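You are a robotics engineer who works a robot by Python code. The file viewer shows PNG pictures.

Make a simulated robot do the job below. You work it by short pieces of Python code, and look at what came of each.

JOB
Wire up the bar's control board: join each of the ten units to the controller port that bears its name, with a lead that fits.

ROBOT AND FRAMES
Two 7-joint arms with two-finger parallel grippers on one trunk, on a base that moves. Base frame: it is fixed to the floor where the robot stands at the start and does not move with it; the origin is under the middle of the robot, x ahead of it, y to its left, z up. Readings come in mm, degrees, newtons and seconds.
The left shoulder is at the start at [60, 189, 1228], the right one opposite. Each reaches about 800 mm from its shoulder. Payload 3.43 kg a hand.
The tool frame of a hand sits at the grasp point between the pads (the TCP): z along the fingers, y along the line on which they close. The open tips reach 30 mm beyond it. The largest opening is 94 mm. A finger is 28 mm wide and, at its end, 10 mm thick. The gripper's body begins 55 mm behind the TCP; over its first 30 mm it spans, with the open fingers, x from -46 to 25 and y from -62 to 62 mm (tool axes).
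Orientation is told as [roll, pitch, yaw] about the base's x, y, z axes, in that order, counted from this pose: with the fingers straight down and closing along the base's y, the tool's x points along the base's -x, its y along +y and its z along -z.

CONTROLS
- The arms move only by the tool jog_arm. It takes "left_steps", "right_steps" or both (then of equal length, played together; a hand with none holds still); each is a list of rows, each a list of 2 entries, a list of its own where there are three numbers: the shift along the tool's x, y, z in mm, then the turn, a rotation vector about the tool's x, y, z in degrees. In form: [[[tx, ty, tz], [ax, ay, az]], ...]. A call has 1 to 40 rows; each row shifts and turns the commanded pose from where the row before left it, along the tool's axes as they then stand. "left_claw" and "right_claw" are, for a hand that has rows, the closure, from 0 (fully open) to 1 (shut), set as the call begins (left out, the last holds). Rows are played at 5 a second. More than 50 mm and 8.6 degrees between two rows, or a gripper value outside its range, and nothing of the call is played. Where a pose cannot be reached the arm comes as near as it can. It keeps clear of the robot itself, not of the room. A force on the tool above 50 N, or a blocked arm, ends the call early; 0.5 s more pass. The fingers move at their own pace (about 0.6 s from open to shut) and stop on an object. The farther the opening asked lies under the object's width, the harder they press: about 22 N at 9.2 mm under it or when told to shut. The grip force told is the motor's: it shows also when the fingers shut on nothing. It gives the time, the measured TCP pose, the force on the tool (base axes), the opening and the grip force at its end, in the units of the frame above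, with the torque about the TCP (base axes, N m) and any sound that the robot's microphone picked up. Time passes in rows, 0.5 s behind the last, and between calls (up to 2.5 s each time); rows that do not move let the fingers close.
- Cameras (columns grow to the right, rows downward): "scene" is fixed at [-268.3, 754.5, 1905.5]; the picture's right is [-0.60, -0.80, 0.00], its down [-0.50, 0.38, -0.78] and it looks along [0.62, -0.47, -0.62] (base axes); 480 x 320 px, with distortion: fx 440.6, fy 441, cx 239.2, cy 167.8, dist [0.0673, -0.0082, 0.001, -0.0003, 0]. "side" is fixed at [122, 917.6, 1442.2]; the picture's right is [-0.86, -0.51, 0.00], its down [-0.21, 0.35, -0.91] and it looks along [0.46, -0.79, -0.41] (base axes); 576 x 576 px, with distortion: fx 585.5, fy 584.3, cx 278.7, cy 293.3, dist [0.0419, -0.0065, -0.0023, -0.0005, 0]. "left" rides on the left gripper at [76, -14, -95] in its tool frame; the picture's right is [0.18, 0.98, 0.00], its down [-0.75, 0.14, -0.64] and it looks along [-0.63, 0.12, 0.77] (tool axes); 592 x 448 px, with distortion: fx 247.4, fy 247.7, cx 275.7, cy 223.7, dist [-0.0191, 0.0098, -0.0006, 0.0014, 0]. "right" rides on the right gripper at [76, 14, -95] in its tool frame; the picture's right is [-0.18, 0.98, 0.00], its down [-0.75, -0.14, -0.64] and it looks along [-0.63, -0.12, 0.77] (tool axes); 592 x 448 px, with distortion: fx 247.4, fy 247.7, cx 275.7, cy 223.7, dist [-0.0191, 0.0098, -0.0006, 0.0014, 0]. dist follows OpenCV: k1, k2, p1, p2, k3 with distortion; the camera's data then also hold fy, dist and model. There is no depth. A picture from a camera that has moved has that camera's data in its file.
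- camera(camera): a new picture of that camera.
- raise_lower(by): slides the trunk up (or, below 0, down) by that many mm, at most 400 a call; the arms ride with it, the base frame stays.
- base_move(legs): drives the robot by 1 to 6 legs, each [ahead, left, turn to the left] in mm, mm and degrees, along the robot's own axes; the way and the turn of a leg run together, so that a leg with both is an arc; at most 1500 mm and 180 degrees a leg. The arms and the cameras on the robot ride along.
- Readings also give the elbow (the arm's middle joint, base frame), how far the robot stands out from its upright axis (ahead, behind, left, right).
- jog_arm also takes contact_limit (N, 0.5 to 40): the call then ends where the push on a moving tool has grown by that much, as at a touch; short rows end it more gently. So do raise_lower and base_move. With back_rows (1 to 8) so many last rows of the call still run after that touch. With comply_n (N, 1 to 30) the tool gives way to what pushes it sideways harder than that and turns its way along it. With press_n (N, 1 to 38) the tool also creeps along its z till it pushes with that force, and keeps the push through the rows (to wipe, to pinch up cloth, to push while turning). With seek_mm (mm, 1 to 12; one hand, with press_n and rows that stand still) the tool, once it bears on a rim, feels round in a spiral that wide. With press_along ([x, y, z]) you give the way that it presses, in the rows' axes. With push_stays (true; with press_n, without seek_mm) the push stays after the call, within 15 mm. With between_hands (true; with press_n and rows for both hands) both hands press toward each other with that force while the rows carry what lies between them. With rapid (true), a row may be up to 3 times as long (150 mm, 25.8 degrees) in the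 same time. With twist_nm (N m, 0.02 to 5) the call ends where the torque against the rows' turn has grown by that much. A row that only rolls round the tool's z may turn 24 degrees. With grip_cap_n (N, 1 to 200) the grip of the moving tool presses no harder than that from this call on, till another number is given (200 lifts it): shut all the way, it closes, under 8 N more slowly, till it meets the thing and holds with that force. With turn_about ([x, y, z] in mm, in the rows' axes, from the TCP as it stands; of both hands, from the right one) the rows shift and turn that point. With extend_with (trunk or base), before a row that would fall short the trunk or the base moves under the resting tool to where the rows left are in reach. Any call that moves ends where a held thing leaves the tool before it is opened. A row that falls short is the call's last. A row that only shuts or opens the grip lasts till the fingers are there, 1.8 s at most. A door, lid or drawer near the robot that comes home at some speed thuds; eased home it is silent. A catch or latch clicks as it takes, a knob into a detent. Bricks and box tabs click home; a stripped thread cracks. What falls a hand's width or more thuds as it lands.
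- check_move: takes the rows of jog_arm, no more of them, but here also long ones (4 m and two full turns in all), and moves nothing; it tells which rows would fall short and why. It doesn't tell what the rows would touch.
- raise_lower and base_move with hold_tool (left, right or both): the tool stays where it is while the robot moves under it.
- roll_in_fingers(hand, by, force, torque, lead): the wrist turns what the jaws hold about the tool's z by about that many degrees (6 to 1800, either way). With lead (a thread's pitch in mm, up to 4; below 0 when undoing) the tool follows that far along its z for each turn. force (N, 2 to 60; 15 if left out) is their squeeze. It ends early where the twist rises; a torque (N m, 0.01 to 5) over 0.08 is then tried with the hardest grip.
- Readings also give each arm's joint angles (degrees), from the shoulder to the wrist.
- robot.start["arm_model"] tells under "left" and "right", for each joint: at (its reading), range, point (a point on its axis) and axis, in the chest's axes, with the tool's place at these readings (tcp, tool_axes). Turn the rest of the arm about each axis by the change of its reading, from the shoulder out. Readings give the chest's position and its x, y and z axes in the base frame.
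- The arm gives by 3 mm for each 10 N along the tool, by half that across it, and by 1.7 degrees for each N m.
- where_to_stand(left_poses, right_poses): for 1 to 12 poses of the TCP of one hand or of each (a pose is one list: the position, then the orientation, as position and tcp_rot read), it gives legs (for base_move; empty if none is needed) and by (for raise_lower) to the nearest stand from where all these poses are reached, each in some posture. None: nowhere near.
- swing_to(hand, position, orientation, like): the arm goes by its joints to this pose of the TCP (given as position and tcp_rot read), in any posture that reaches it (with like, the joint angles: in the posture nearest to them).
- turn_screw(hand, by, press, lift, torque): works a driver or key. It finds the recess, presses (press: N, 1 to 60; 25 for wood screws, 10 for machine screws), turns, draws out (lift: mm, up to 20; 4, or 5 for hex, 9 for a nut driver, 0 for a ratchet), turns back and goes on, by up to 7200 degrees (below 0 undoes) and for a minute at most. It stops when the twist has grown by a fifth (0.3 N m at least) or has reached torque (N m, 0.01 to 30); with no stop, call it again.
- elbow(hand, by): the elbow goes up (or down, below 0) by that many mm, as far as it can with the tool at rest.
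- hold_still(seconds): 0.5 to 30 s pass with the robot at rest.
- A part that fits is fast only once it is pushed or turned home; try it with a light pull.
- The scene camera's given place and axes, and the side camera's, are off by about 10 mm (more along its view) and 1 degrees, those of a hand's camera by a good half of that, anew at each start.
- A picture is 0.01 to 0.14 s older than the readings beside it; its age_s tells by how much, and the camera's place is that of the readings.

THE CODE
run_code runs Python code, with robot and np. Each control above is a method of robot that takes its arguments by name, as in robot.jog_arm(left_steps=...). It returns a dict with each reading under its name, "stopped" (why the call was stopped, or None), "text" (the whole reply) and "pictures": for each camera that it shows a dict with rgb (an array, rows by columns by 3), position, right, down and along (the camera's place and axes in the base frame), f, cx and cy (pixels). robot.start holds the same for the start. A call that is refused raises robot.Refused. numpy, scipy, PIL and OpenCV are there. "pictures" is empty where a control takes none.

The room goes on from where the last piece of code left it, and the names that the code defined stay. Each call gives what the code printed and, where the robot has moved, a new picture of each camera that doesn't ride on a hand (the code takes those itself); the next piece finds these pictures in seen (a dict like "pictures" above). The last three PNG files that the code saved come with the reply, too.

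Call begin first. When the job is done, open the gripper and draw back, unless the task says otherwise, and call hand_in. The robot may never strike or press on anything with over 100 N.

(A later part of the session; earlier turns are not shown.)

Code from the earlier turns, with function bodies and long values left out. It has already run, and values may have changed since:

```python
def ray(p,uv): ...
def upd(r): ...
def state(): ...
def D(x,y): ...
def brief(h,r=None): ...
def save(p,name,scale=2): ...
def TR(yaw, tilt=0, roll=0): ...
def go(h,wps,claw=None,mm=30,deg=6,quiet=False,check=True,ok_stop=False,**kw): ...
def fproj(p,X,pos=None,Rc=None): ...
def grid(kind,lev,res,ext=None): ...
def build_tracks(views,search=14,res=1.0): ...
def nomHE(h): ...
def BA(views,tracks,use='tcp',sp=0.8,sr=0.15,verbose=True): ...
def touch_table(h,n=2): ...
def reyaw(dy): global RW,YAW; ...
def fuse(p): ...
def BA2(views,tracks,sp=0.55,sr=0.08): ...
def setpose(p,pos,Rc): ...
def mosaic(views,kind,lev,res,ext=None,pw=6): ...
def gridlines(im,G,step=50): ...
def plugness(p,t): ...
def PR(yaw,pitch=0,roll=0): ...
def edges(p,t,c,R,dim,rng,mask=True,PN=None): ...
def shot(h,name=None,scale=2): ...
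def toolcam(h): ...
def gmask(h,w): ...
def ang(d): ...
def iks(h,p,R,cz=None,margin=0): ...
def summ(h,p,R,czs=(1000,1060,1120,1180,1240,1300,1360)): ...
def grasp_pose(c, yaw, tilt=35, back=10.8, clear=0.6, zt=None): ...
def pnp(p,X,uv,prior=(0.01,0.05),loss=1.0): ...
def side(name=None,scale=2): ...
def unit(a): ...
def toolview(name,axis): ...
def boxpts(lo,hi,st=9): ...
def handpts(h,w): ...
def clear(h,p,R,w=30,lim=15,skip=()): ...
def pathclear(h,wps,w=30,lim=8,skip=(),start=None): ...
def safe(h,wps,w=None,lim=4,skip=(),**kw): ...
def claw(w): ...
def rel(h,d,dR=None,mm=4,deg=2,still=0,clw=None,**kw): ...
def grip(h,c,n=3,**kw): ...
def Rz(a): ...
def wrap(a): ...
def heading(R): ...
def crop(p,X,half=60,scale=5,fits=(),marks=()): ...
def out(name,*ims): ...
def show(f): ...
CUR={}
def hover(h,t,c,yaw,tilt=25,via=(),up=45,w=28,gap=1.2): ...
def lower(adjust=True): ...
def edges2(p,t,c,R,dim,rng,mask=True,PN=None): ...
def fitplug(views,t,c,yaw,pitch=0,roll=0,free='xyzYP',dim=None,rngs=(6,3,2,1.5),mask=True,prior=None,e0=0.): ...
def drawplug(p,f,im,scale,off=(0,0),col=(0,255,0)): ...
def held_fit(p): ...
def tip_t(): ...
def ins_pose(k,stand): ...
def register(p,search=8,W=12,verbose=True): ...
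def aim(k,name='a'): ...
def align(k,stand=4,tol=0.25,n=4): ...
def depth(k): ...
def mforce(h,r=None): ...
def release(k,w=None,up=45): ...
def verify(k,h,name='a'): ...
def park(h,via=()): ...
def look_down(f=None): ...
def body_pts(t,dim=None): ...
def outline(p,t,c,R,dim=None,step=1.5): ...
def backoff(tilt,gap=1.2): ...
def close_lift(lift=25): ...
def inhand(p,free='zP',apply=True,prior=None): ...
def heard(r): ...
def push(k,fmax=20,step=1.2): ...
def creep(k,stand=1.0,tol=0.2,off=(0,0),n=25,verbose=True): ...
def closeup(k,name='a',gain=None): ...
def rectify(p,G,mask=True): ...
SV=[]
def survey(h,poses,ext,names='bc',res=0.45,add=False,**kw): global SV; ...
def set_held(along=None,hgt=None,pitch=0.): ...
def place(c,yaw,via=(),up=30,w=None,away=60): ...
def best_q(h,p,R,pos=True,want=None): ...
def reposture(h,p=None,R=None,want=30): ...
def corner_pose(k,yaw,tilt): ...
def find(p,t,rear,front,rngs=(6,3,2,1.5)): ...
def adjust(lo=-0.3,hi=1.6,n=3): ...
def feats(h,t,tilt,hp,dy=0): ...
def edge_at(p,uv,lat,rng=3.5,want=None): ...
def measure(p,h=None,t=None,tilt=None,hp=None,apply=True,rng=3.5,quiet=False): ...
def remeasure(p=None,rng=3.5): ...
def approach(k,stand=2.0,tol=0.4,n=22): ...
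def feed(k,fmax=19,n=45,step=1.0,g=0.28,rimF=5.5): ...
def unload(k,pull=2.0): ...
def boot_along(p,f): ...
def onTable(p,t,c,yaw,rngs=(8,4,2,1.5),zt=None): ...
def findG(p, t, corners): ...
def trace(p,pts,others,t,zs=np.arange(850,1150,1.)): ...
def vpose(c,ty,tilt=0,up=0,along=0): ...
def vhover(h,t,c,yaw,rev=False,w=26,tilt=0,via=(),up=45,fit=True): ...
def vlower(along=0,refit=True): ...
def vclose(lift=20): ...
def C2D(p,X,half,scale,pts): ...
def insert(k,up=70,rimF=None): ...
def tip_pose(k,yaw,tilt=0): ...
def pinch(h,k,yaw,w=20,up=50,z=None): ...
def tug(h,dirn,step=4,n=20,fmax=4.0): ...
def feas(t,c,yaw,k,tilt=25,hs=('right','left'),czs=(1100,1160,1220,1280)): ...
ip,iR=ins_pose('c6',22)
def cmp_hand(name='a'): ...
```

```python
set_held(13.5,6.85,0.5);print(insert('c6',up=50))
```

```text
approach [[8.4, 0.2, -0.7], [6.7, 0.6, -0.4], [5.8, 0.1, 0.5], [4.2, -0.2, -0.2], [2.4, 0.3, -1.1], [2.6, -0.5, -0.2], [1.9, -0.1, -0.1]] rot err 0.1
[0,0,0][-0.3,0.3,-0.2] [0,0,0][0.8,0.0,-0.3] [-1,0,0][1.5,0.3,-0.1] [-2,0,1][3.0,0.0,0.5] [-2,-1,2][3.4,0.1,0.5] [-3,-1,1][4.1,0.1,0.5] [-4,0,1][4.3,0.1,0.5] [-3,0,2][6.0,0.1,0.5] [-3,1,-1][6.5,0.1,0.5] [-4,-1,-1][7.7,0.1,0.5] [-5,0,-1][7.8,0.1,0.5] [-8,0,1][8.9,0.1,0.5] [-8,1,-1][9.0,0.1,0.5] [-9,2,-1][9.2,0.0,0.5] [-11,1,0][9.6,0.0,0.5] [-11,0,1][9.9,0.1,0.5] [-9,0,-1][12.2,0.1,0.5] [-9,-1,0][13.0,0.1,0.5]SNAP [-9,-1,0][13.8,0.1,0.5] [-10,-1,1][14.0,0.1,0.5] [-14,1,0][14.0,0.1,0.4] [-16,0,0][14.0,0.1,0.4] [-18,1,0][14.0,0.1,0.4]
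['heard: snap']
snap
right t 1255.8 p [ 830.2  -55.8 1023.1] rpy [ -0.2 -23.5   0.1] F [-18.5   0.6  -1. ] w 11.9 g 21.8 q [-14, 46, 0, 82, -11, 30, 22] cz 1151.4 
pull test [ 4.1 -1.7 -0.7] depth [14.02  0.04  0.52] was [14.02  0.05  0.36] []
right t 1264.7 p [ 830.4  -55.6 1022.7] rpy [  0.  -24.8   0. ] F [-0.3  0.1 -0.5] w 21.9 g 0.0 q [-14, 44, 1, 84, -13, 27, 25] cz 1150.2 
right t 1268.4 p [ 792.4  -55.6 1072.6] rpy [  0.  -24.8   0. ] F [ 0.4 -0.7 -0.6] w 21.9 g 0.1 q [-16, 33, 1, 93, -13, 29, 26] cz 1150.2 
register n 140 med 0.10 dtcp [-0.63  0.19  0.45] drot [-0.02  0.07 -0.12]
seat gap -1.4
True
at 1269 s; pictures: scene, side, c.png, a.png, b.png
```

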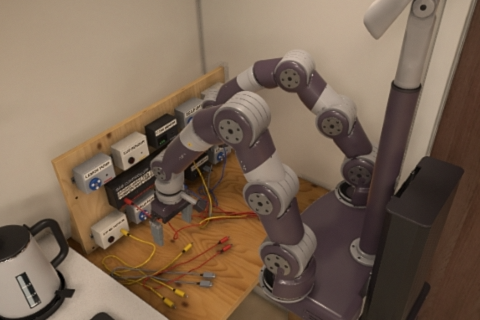

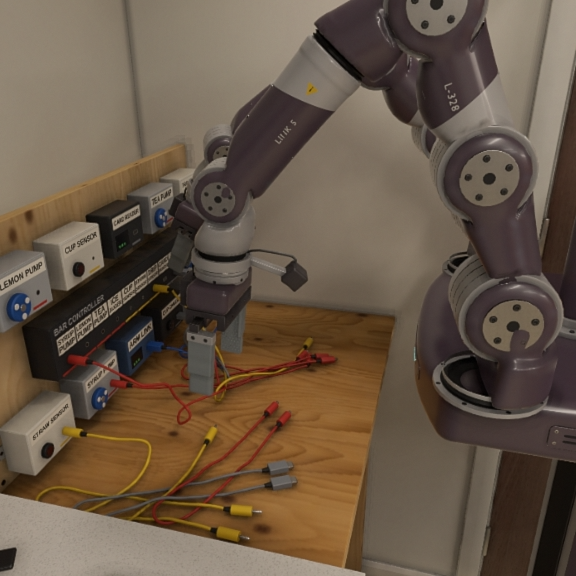

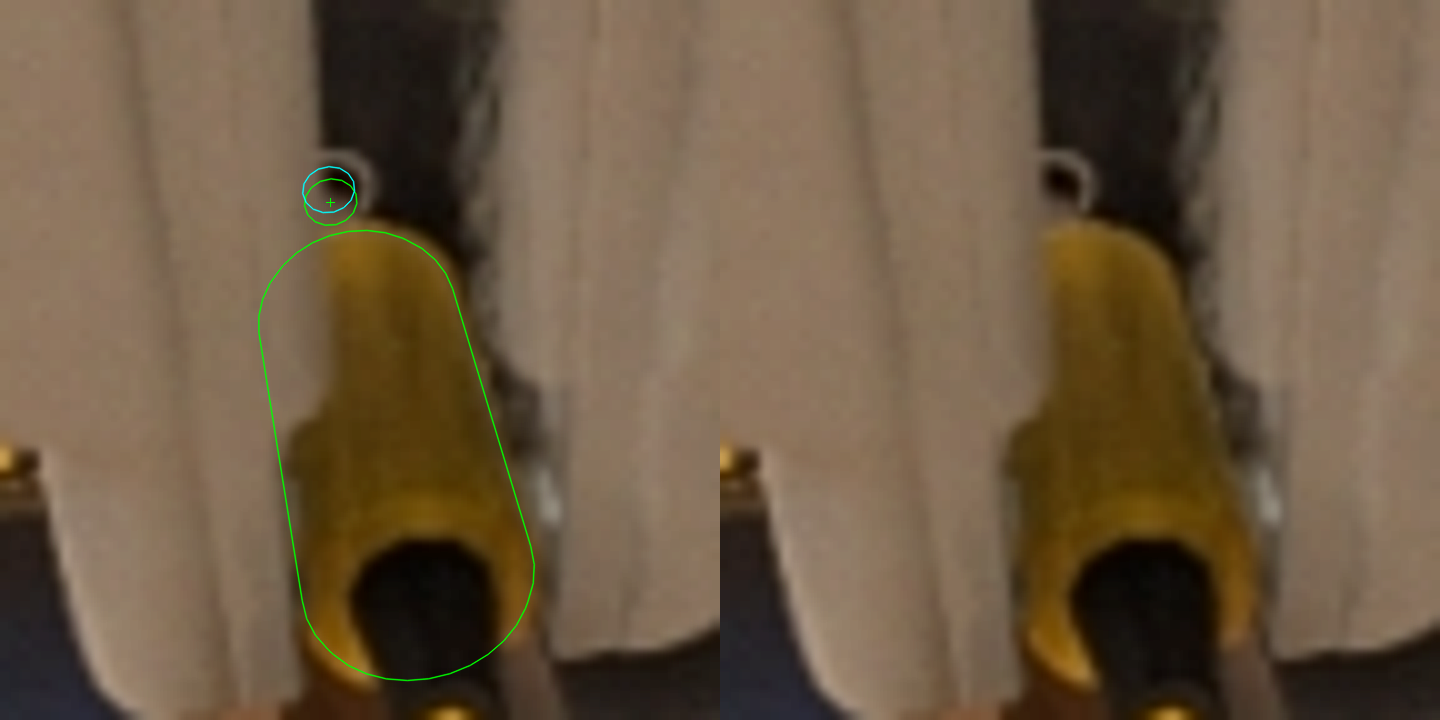

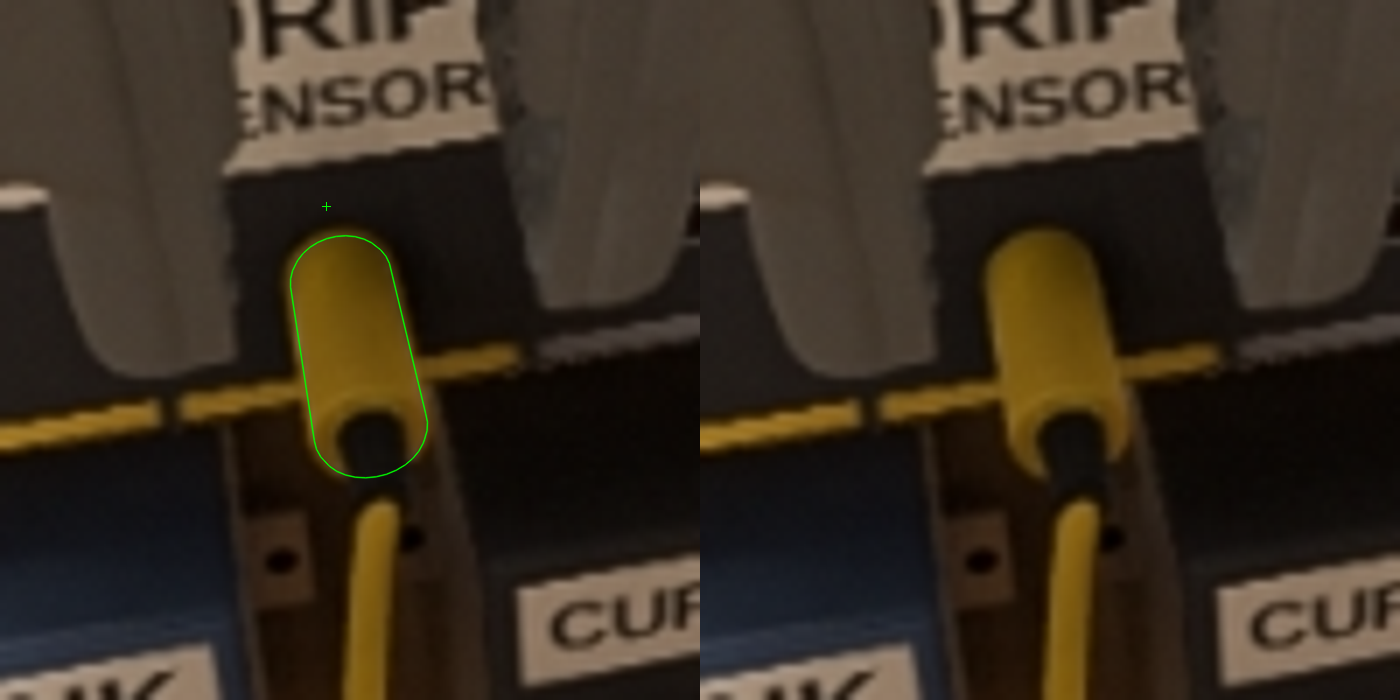

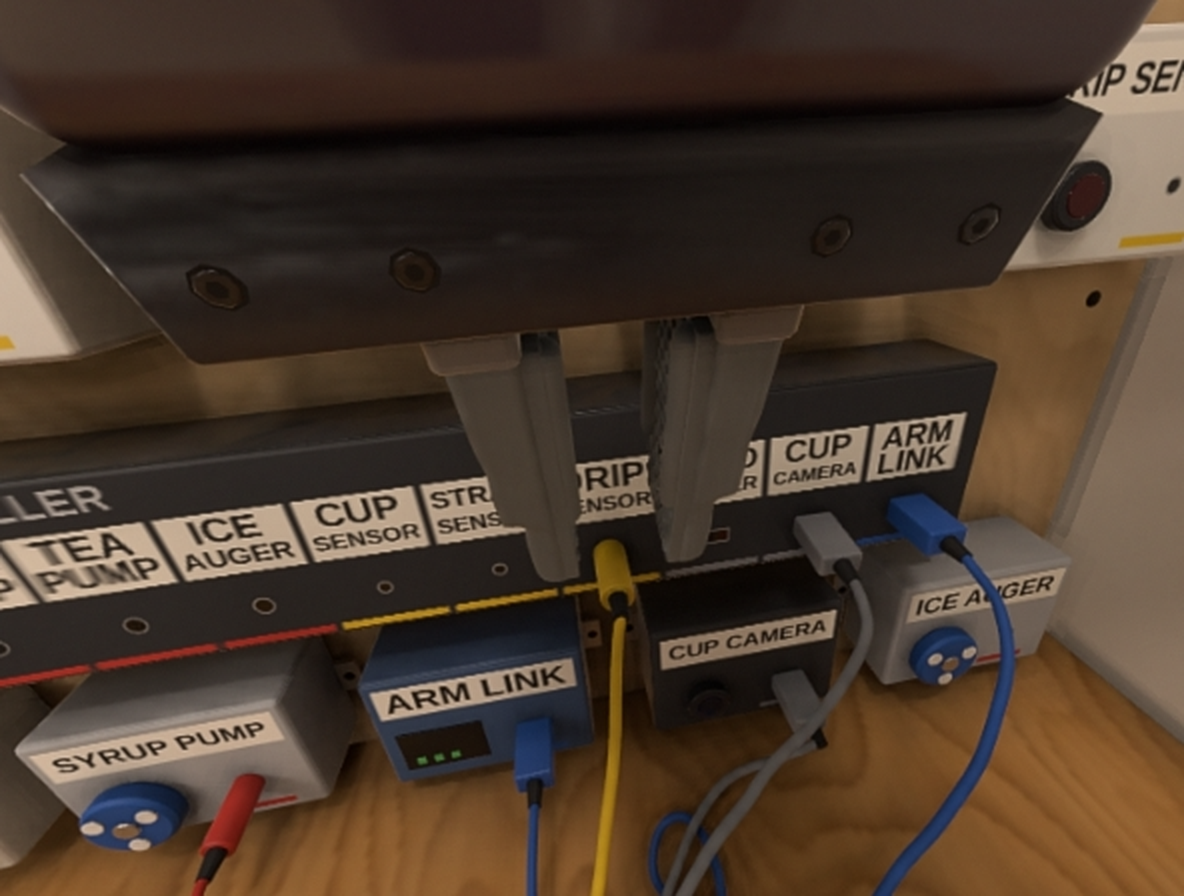

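```python
safe('right',[((700,-80,1070),TR(0,10))],quiet=True)
r=upd(robot.raise_lower(by=50,hold_tool='right'));brief('right')
survey('right',[((680,-40,1040),TR(0,0)),((575,-110,960),TR(0,-5))],(480,830,-290,130),names='')
out('b',crop(SV[0],[690,-25,865],120,5));out('c',crop(SV[1],[580,-110,860],130,5))
```

```text
right t 1271.6 p [ 699.7  -81.7 1069.6] rpy [-0.  -9.8  0. ] F [-0.6 -0.2 -0.4] w 21.9 g 0.2 q [-13, 28, 4, 106, -4, 32, 16] cz 1197.9 
[495, 496]
right t 1275.0 p [ 570.4 -108.1  962.5] rpy [0.2 5.1 0.1] F [0.9 0.  0.2] w 93.6 g 0.1 q [-12, 30, 16, 120, 4, 19, 8] cz 1197.9
at 1275 s; pictures: scene, side, a.png, b.png, c.png
```

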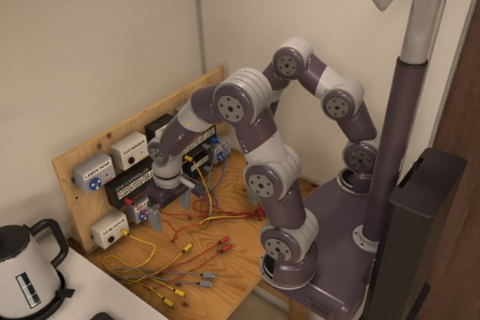

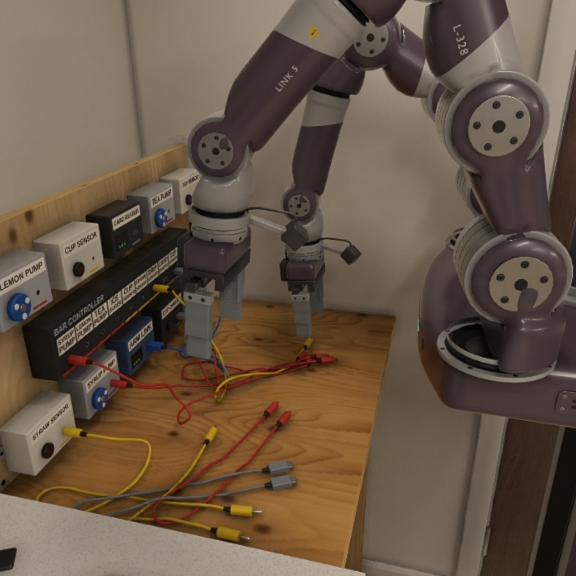

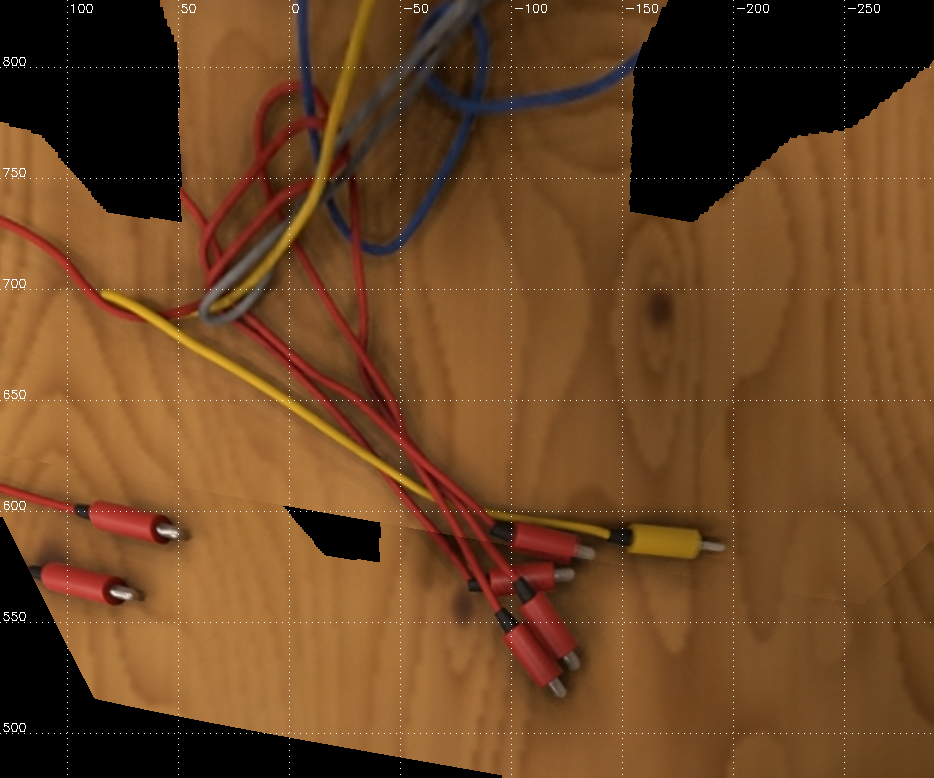

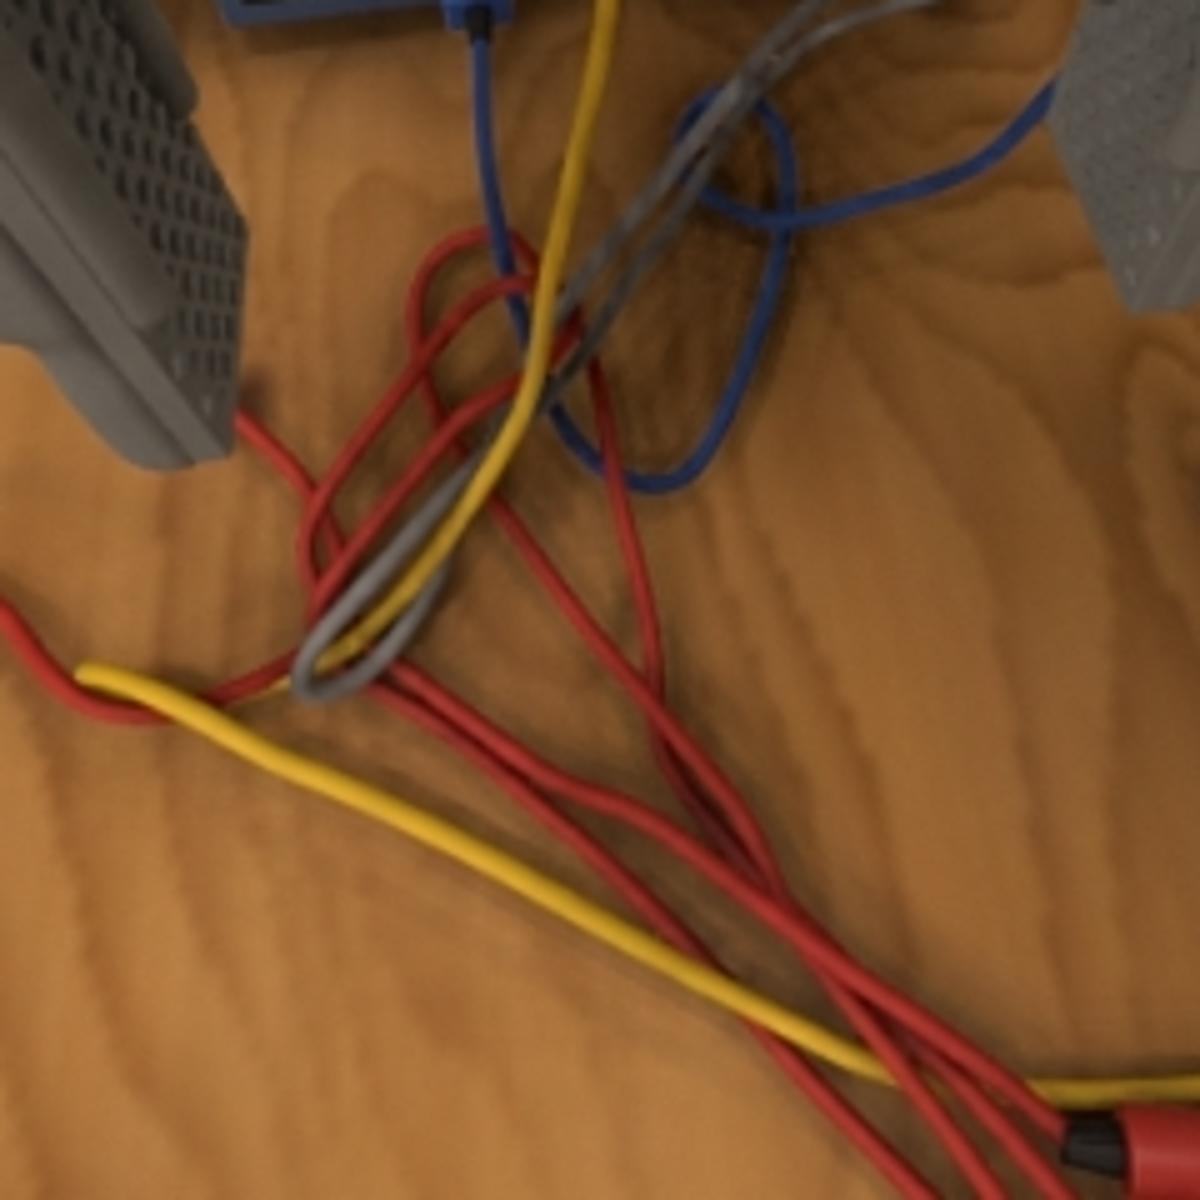

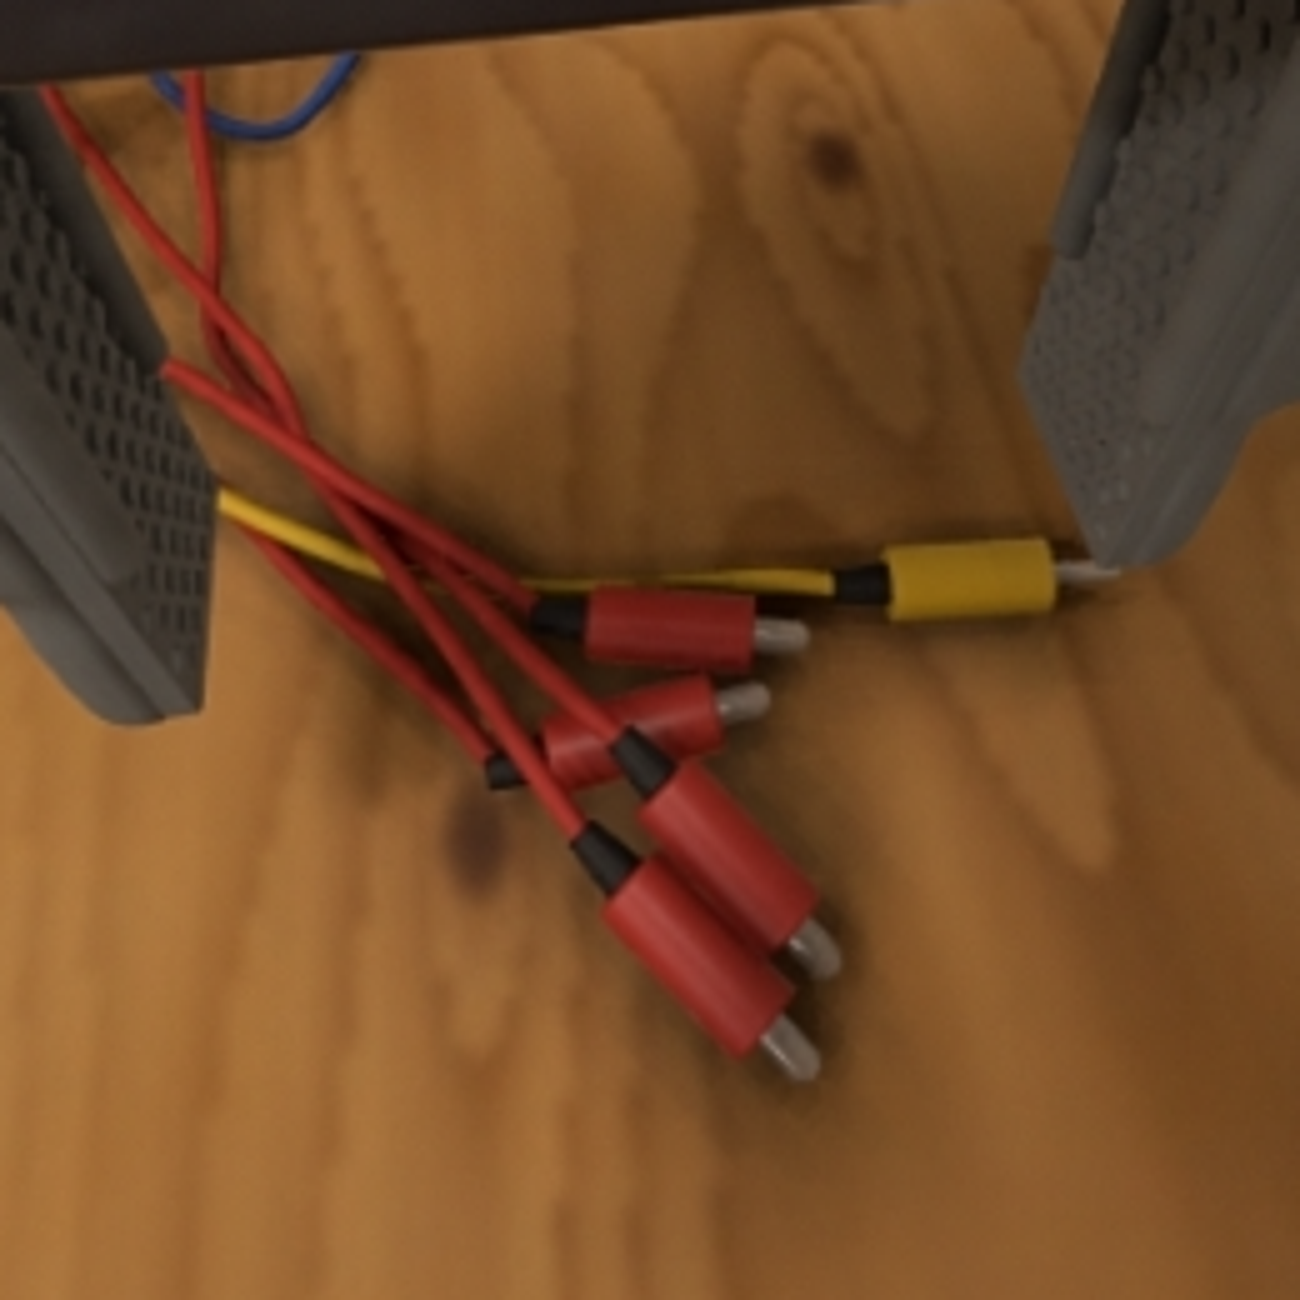

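```python
safe('right',[((640,-90,975),TR(50,0))],claw=0,quiet=True);state();p1=shot('right')
safe('right',[((630,-25,965),TR(45,0))],claw=0,quiet=True);state();p2=shot('right')
out('a',crop(p2,[645,-30,860],110,6));out('b',crop(p1,[635,-45,860],110,6));brief('right')
```

```text
right t 1279.2 p [631.7 -26.1 966. ] rpy [-0.3  0.  45.2] F [ 0.1  0.4 -0.7] w 93.6 g 0.2 q [-23, 36, 13, 106, -1, 24, -22] cz 1197.9
at 1279 s; pictures: scene, side, a.png, b.png
```

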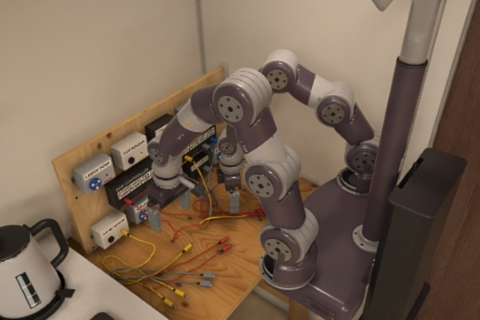

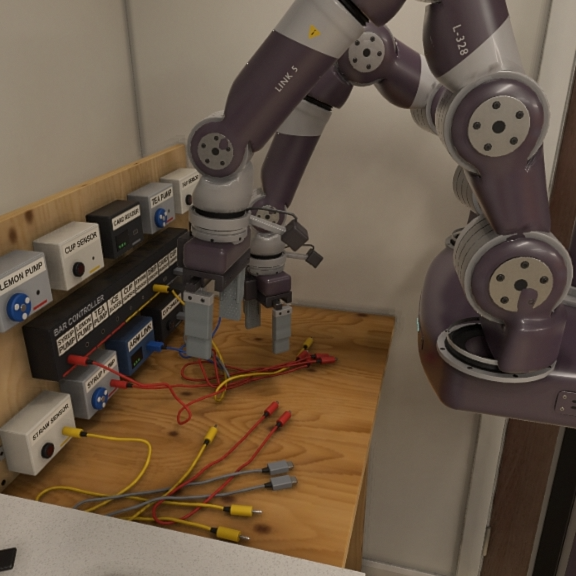

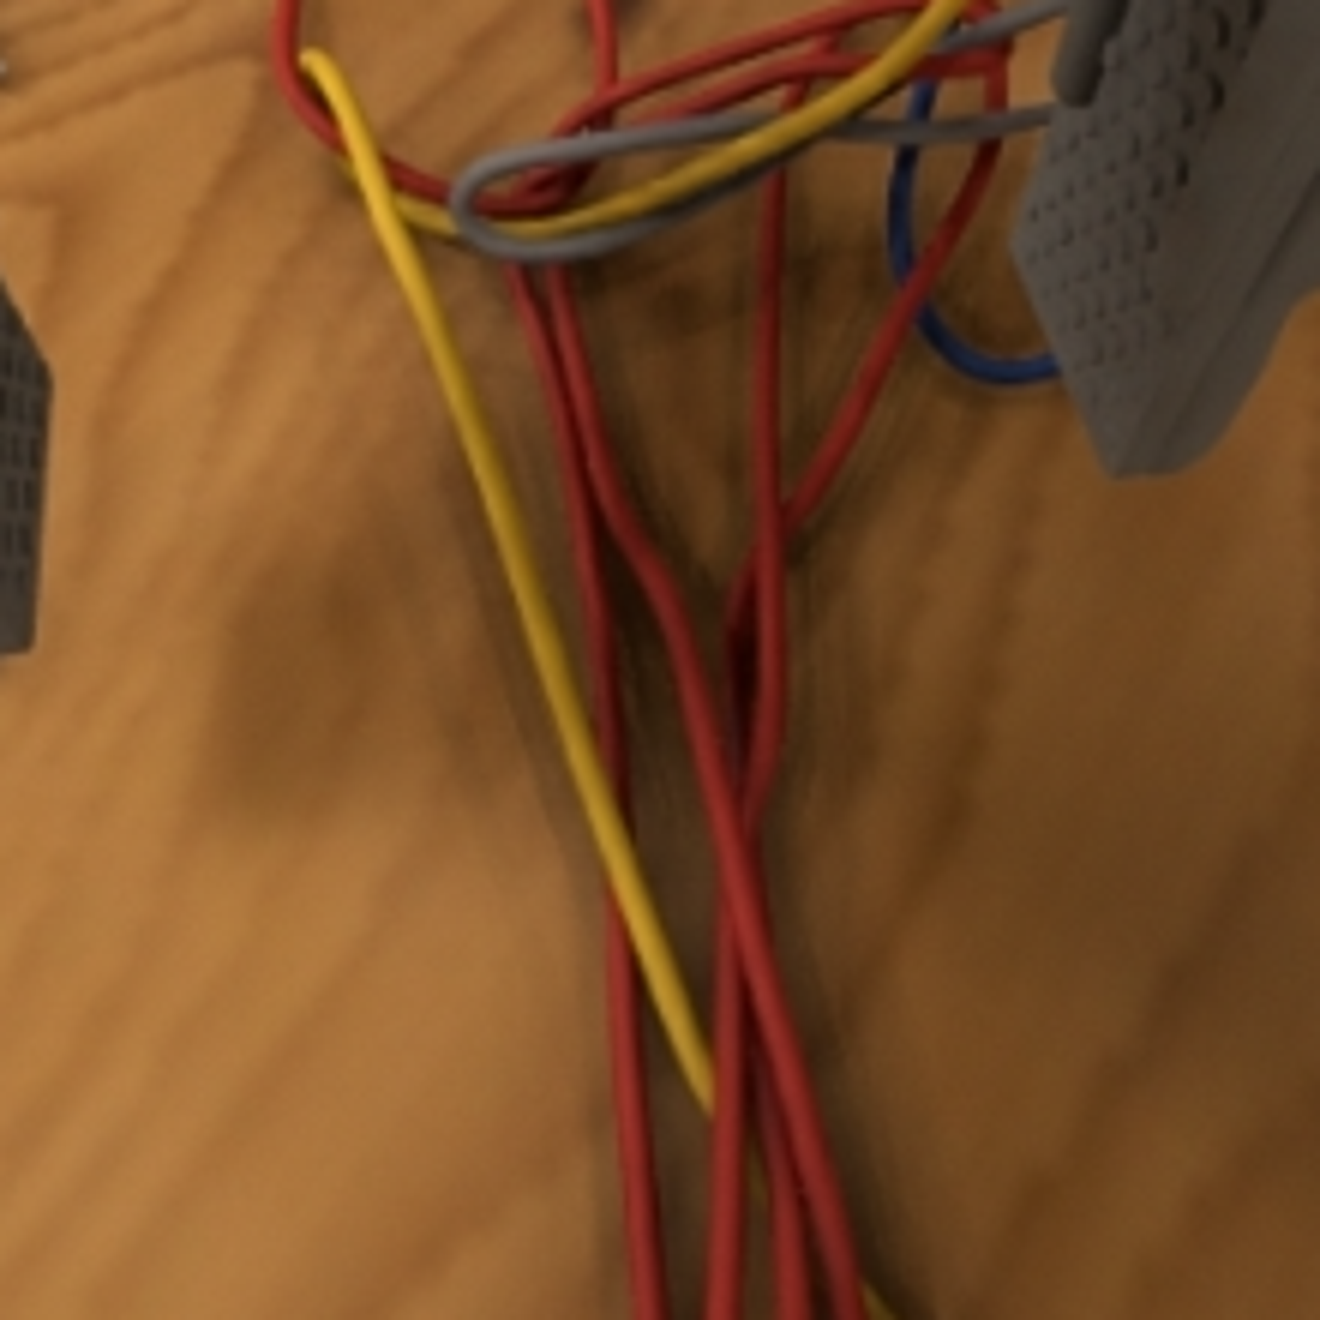

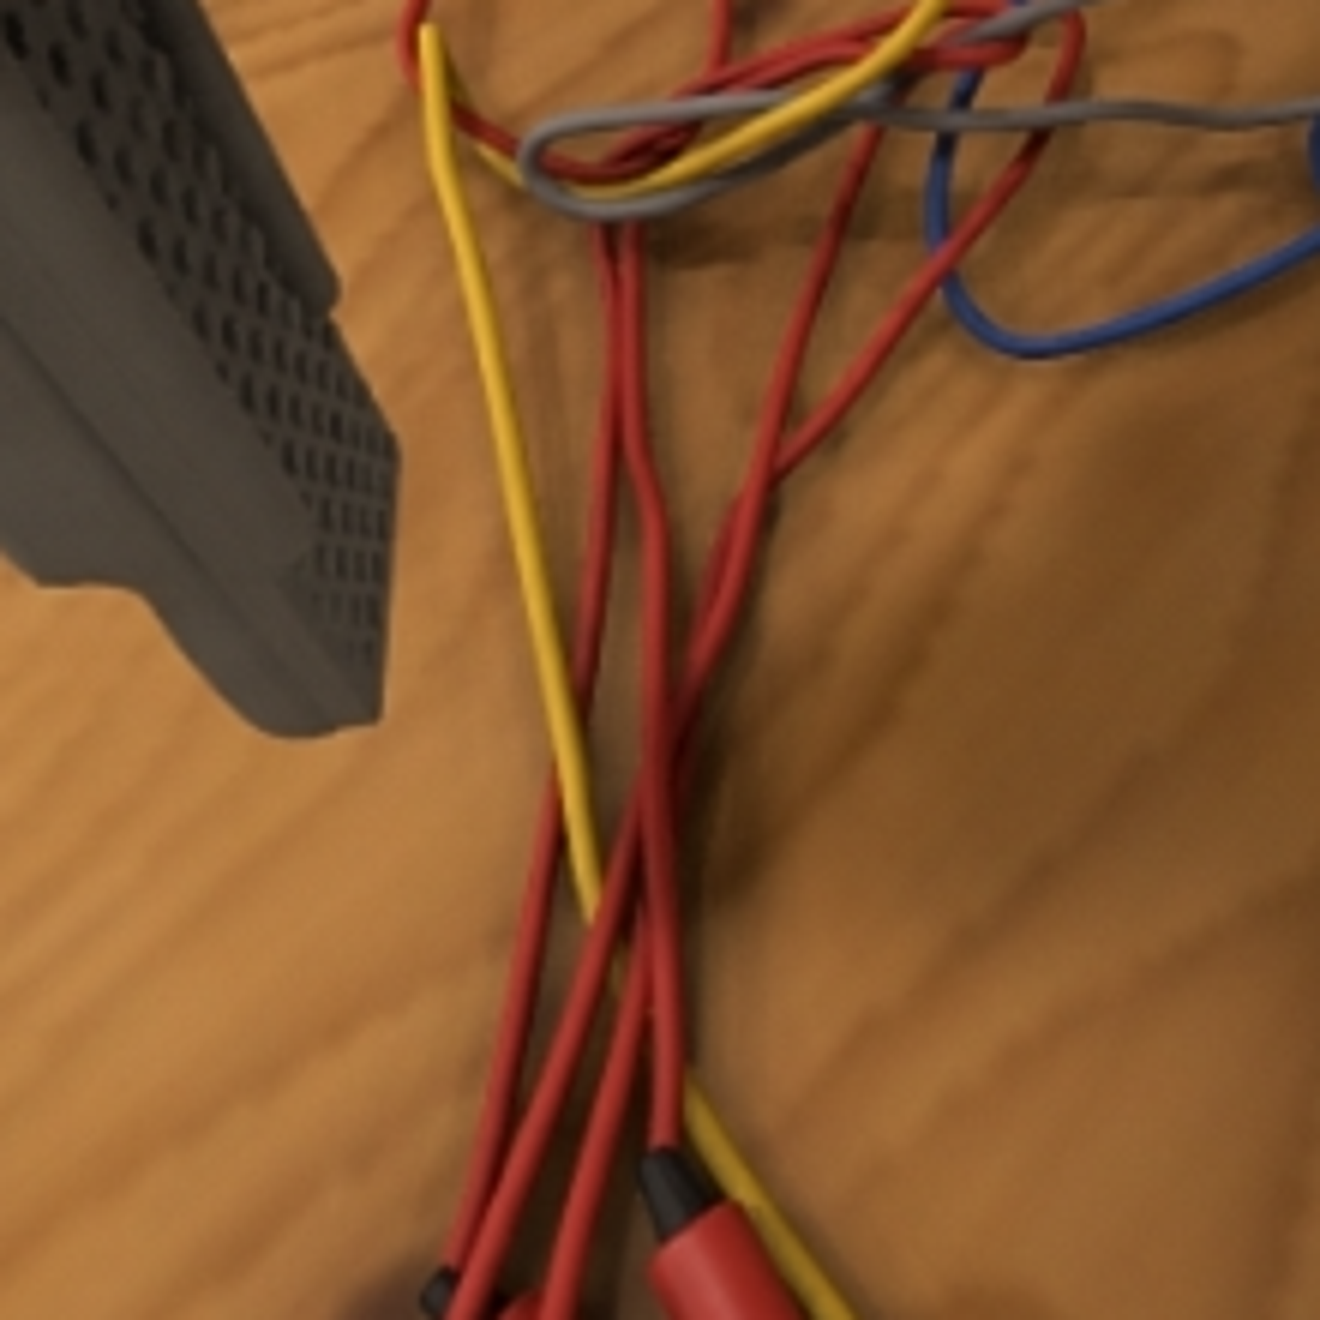

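```python
def poly3(pa,A,pb,B,zs=np.arange(848,960,.25)):
    B=np.array([D(*q) for q in B],float);res=[]
    for q in A:
        o,d=ray(pa,D(*q));X=o+d*((zs-o[2])/d[2])[:,None];uv=fproj(pb,X);best=np.full(len(zs),1e9)
        for a,b in zip(B[:-1],B[1:]):
            t=np.clip((uv-a)@(b-a)/((b-a)@(b-a)),0,1);best=np.minimum(best,np.linalg.norm(uv-a-t[:,None]*(b-a),axis=1))
        i=np.argmin(best);res.append(X[i]);print(X[i].round(1),round(best[i],2),end=' | ')
    print();return np.array(res)
ca=lambda L:C2D(p2,[645,-30,860],110,6,L);cb=lambda L:C2D(p1,[635,-45,860],110,6,L)
S1=poly3(p2,ca([(597,460),(655,575),(685,660),(715,780),(745,900),(790,1070),(835,1240)]),p1,cb([(632,230),(628,350),(634,450),(655,520),(656,650),(658,800),(666,1000),(668,1150)]))
S4=poly3(p2,ca([(768,480),(772,600),(768,740),(733,1000),(727,1200)]),p1,cb([(800,340),(765,480),(735,600),(690,690),(632,850),(560,1040),(480,1260)]))
S2=poly3(p2,ca([(578,480),(600,620),(618,760),(622,1000)]),p1,cb([(605,240),(615,350),(603,530),(585,690),(553,830),(500,1090)]))
SY=poly3(p2,ca([(490,490),(545,650),(610,830),(670,1000)]),p1,cb([(445,170),(490,380),(530,560),(570,780),(595,910)]))
```

```text
[666.1  -3.7 857.5] 0.03 | [653.  -23.  864.2] 0.0 | [645.9 -32.9 862.5] 0.03 | [634.9 -44.8 862.2] 0.0 | [625.  -55.6 861.8] 0.01 | [612.6 -69.6 861. ] 0.04 | [601.7 -82.1 860. ] 0.03 | 
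[679.  -26.3 856.2] 0.0 | [662.4 -37.1 857.2] 0.01 | [644.7 -47.2 858.2] 0.02 | [615.8 -60.1 857. ] 0.01 | [597.8 -70.4 861.8] 0.02 | 
[662.1  -3.  856.5] 0.01 | [646.5 -18.3 855. ] 0.03 | [631.9 -31.7 854.8] 0.02 | [609.1 -48.6 851.2] 0.01 | 
[644.9  -1.2 877.2] 0.04 | [634.3 -18.1 868. ] 0.03 | [622.  -37.4 862.5] 0.03 | [611.3 -53.9 857.5] 0.02 |
at 1279 s; pictures: none, as the robot has not moved
```

```python
feas('R',(655,-125),-80,'c2');feas('R',(655,-125),-80,'c3')
safe('right',[((645,-33,935),TR(50,0))],claw=claw(11),quiet=True)
pinch('right',(646.5,-32),51,w=11,up=30,z=858.6);state();shot('right','b')
```

```text
right grasp  | 1100: q6 37..51 q5 -36 q7 130 | 1160: q6 32..51 q5 -38 q7 133 | 1220: q6 29..48 q5 -42 q7 138 | 1280: q6 28..46 q5 -44 q7 141 []
right c2  | 1100: - | 1160: q6 45..51 q5 -17 q7 41 | 1220: q6 38..51 q5 -18 q7 43 | 1280: q6 34..48 q5 -19 q7 45 [(1.4, 'finger', 'ctrl'), (10.4, 'block', 'ut1'), (12.9, 'block', 'lenst1')]
left grasp  | 1100: q6 21..42 q5 37 q7 -77 | 1160: q6 18..37 q5 43 q7 -84 | 1220: q6 18..34 q5 49 q7 -91 | 1280: q6 17..29 q5 58 q7 -100 []
left c2  | 1100: q6 32..51 q5 -6 q7 13 | 1160: q6 23..48 q5 -7 q7 15 | 1220: q6 16..41 q5 -8 q7 16 | 1280: q6 10..35 q5 -10 q7 19 [(1.4, 'finger', 'ctrl'), (10.4, 'block', 'ut1'), (12.9, 'block', 'lenst1')]
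right grasp  | 1100: q6 37..51 q5 -36 q7 130 | 1160: q6 32..51 q5 -38 q7 133 | 1220: q6 29..48 q5 -42 q7 138 | 1280: q6 28..46 q5 -44 q7 141 []
right c3  | 1100: q6 46..50 q5 -15 q7 36 | 1160: q6 39..50 q5 -16 q7 37 | 1220: q6 32..49 q5 -17 q7 39 | 1280: q6 27..43 q5 -20 q7 42 [(1.4, 'finger', 'ctrl'), (10.4, 'block', 'ut1'), (10.7, 'block', 'ut2')]
left grasp  | 1100: q6 21..42 q5 37 q7 -77 | 1160: q6 18..37 q5 43 q7 -84 | 1220: q6 18..34 q5 49 q7 -91 | 1280: q6 17..29 q5 58 q7 -100 []
left c3  | 1100: q6 34..51 q5 -9 q7 21 | 1160: q6 27..51 q5 -10 q7 21 | 1220: q6 18..43 q5 -12 q7 24 | 1280: q6 13..36 q5 -16 q7 28 [(1.4, 'finger', 'ctrl'), (10.4, 'block', 'ut1'), (10.7, 'block', 'ut2')]
right t 1283.6 p [646.3 -33.3 890.1] rpy [-0.2 -0.1 50.6] F [0.5 0.1 0.4] w 11.3 g 0.0 q [-21, 48, 16, 98, 0, 17, -30] cz 1197.9 
right t 1285.1 p [645.9 -32.7 888.9] rpy [-0.2 -0.1 51. ] F [0.3 0.  0.4] w 3.2 g 22.0 q [-21, 48, 16, 98, 0, 17, -30] cz 1197.9
at 1286 s; pictures: scene, side, a.png, b.png
```

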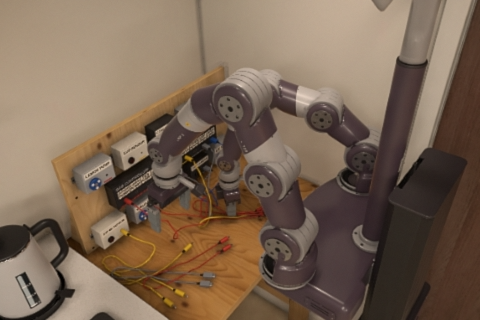

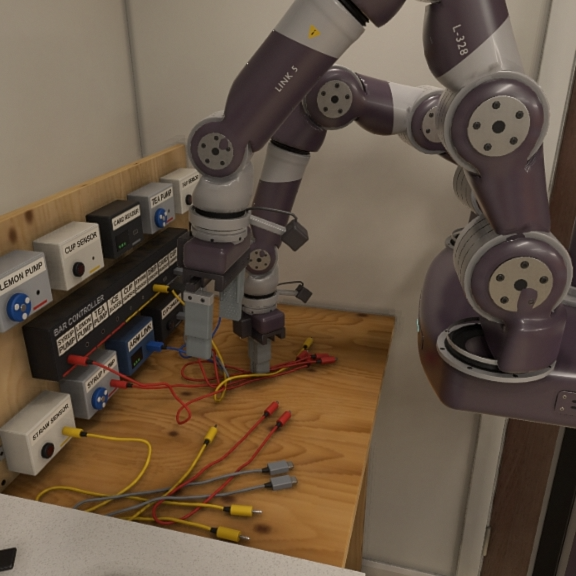

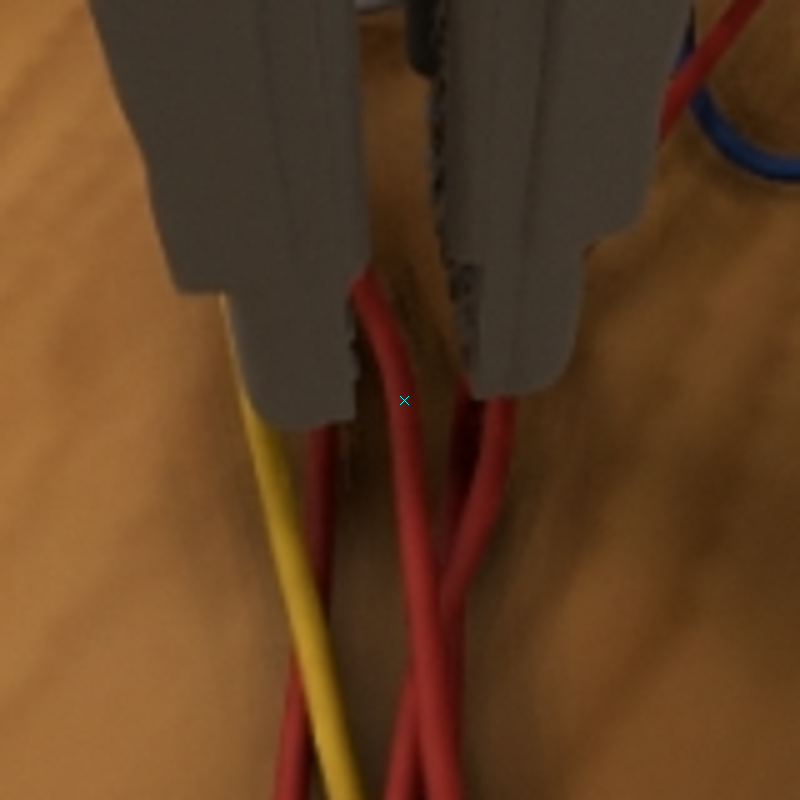

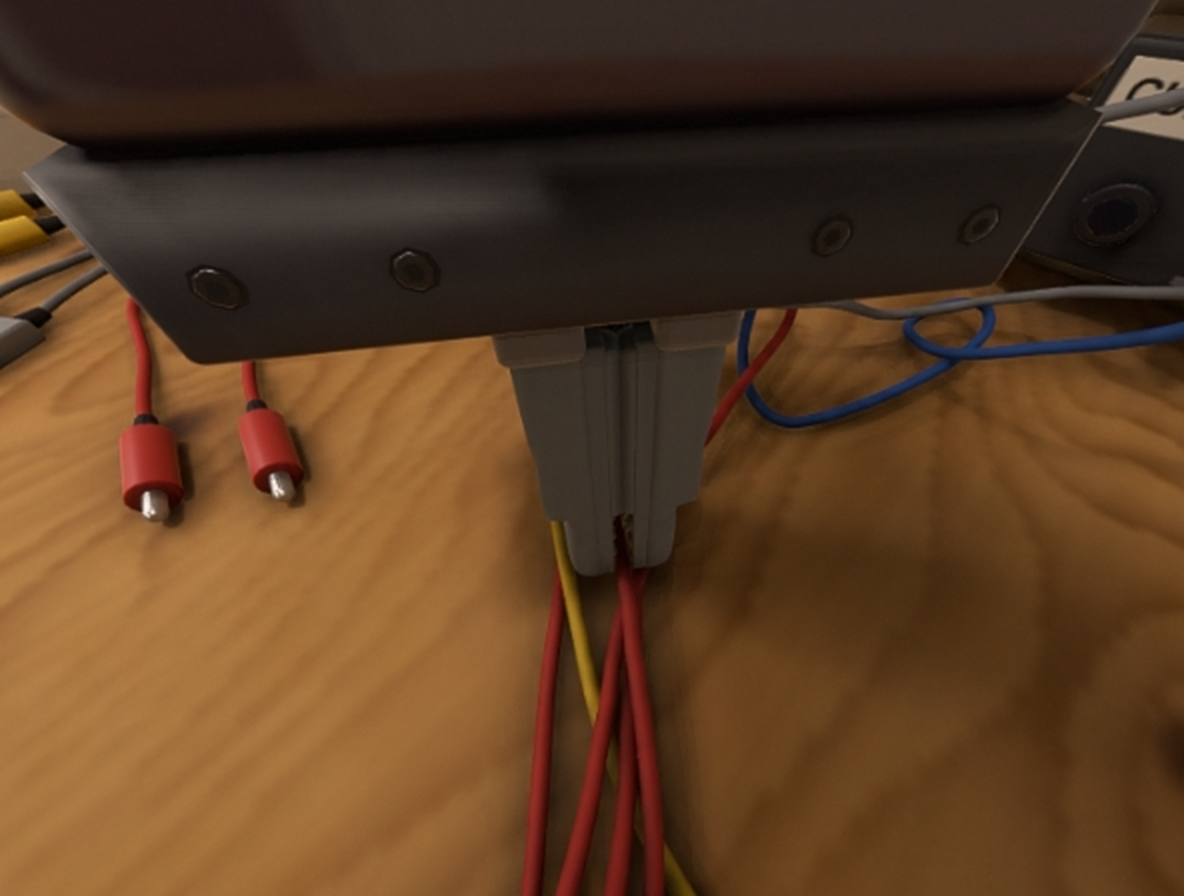

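```python
W=[tip_pose(k,y,t) for k,y,t in(((647,-31,900),55,-15),((660,-40,915),80,-15))]
r=go('right',W,mm=4,contact_limit=3);state();p=shot('right','a')
W=[tip_pose(k,y,t) for k,y,t in(((672,-50,900),98,-10),((672,-42,866),98,0))]
r=go('right',W,mm=4,contact_limit=3,ok_stop=True);grip('right',claw(14),4);r=rel('right',[-10,-15,60],mm=6,contact_limit=3)
safe('right',[((640,-110,990),TR(20,0)),((630,-130,980),TR(0,0))],claw=0,quiet=True);state();p=shot('right','b')
```

```text
right t 1289.3 p [661.2 -32.7 944.7] rpy [-0.3 15.3 79.9] F [0.2 0.4 0.7] w 3.2 g 22.6 q [-26, 48, 10, 92, -19, 40, -38] cz 1197.9 
right t 1294.7 p [671.1 -41.3 895.2] rpy [ 0.2 -0.3 97.9] F [ 1.1  0.5 -0.2] w 3.4 g 21.9 q [-18, 50, 13, 95, 1, 22, -80] cz 1197.9
at 1303 s; pictures: scene, side, a.png, b.png
```

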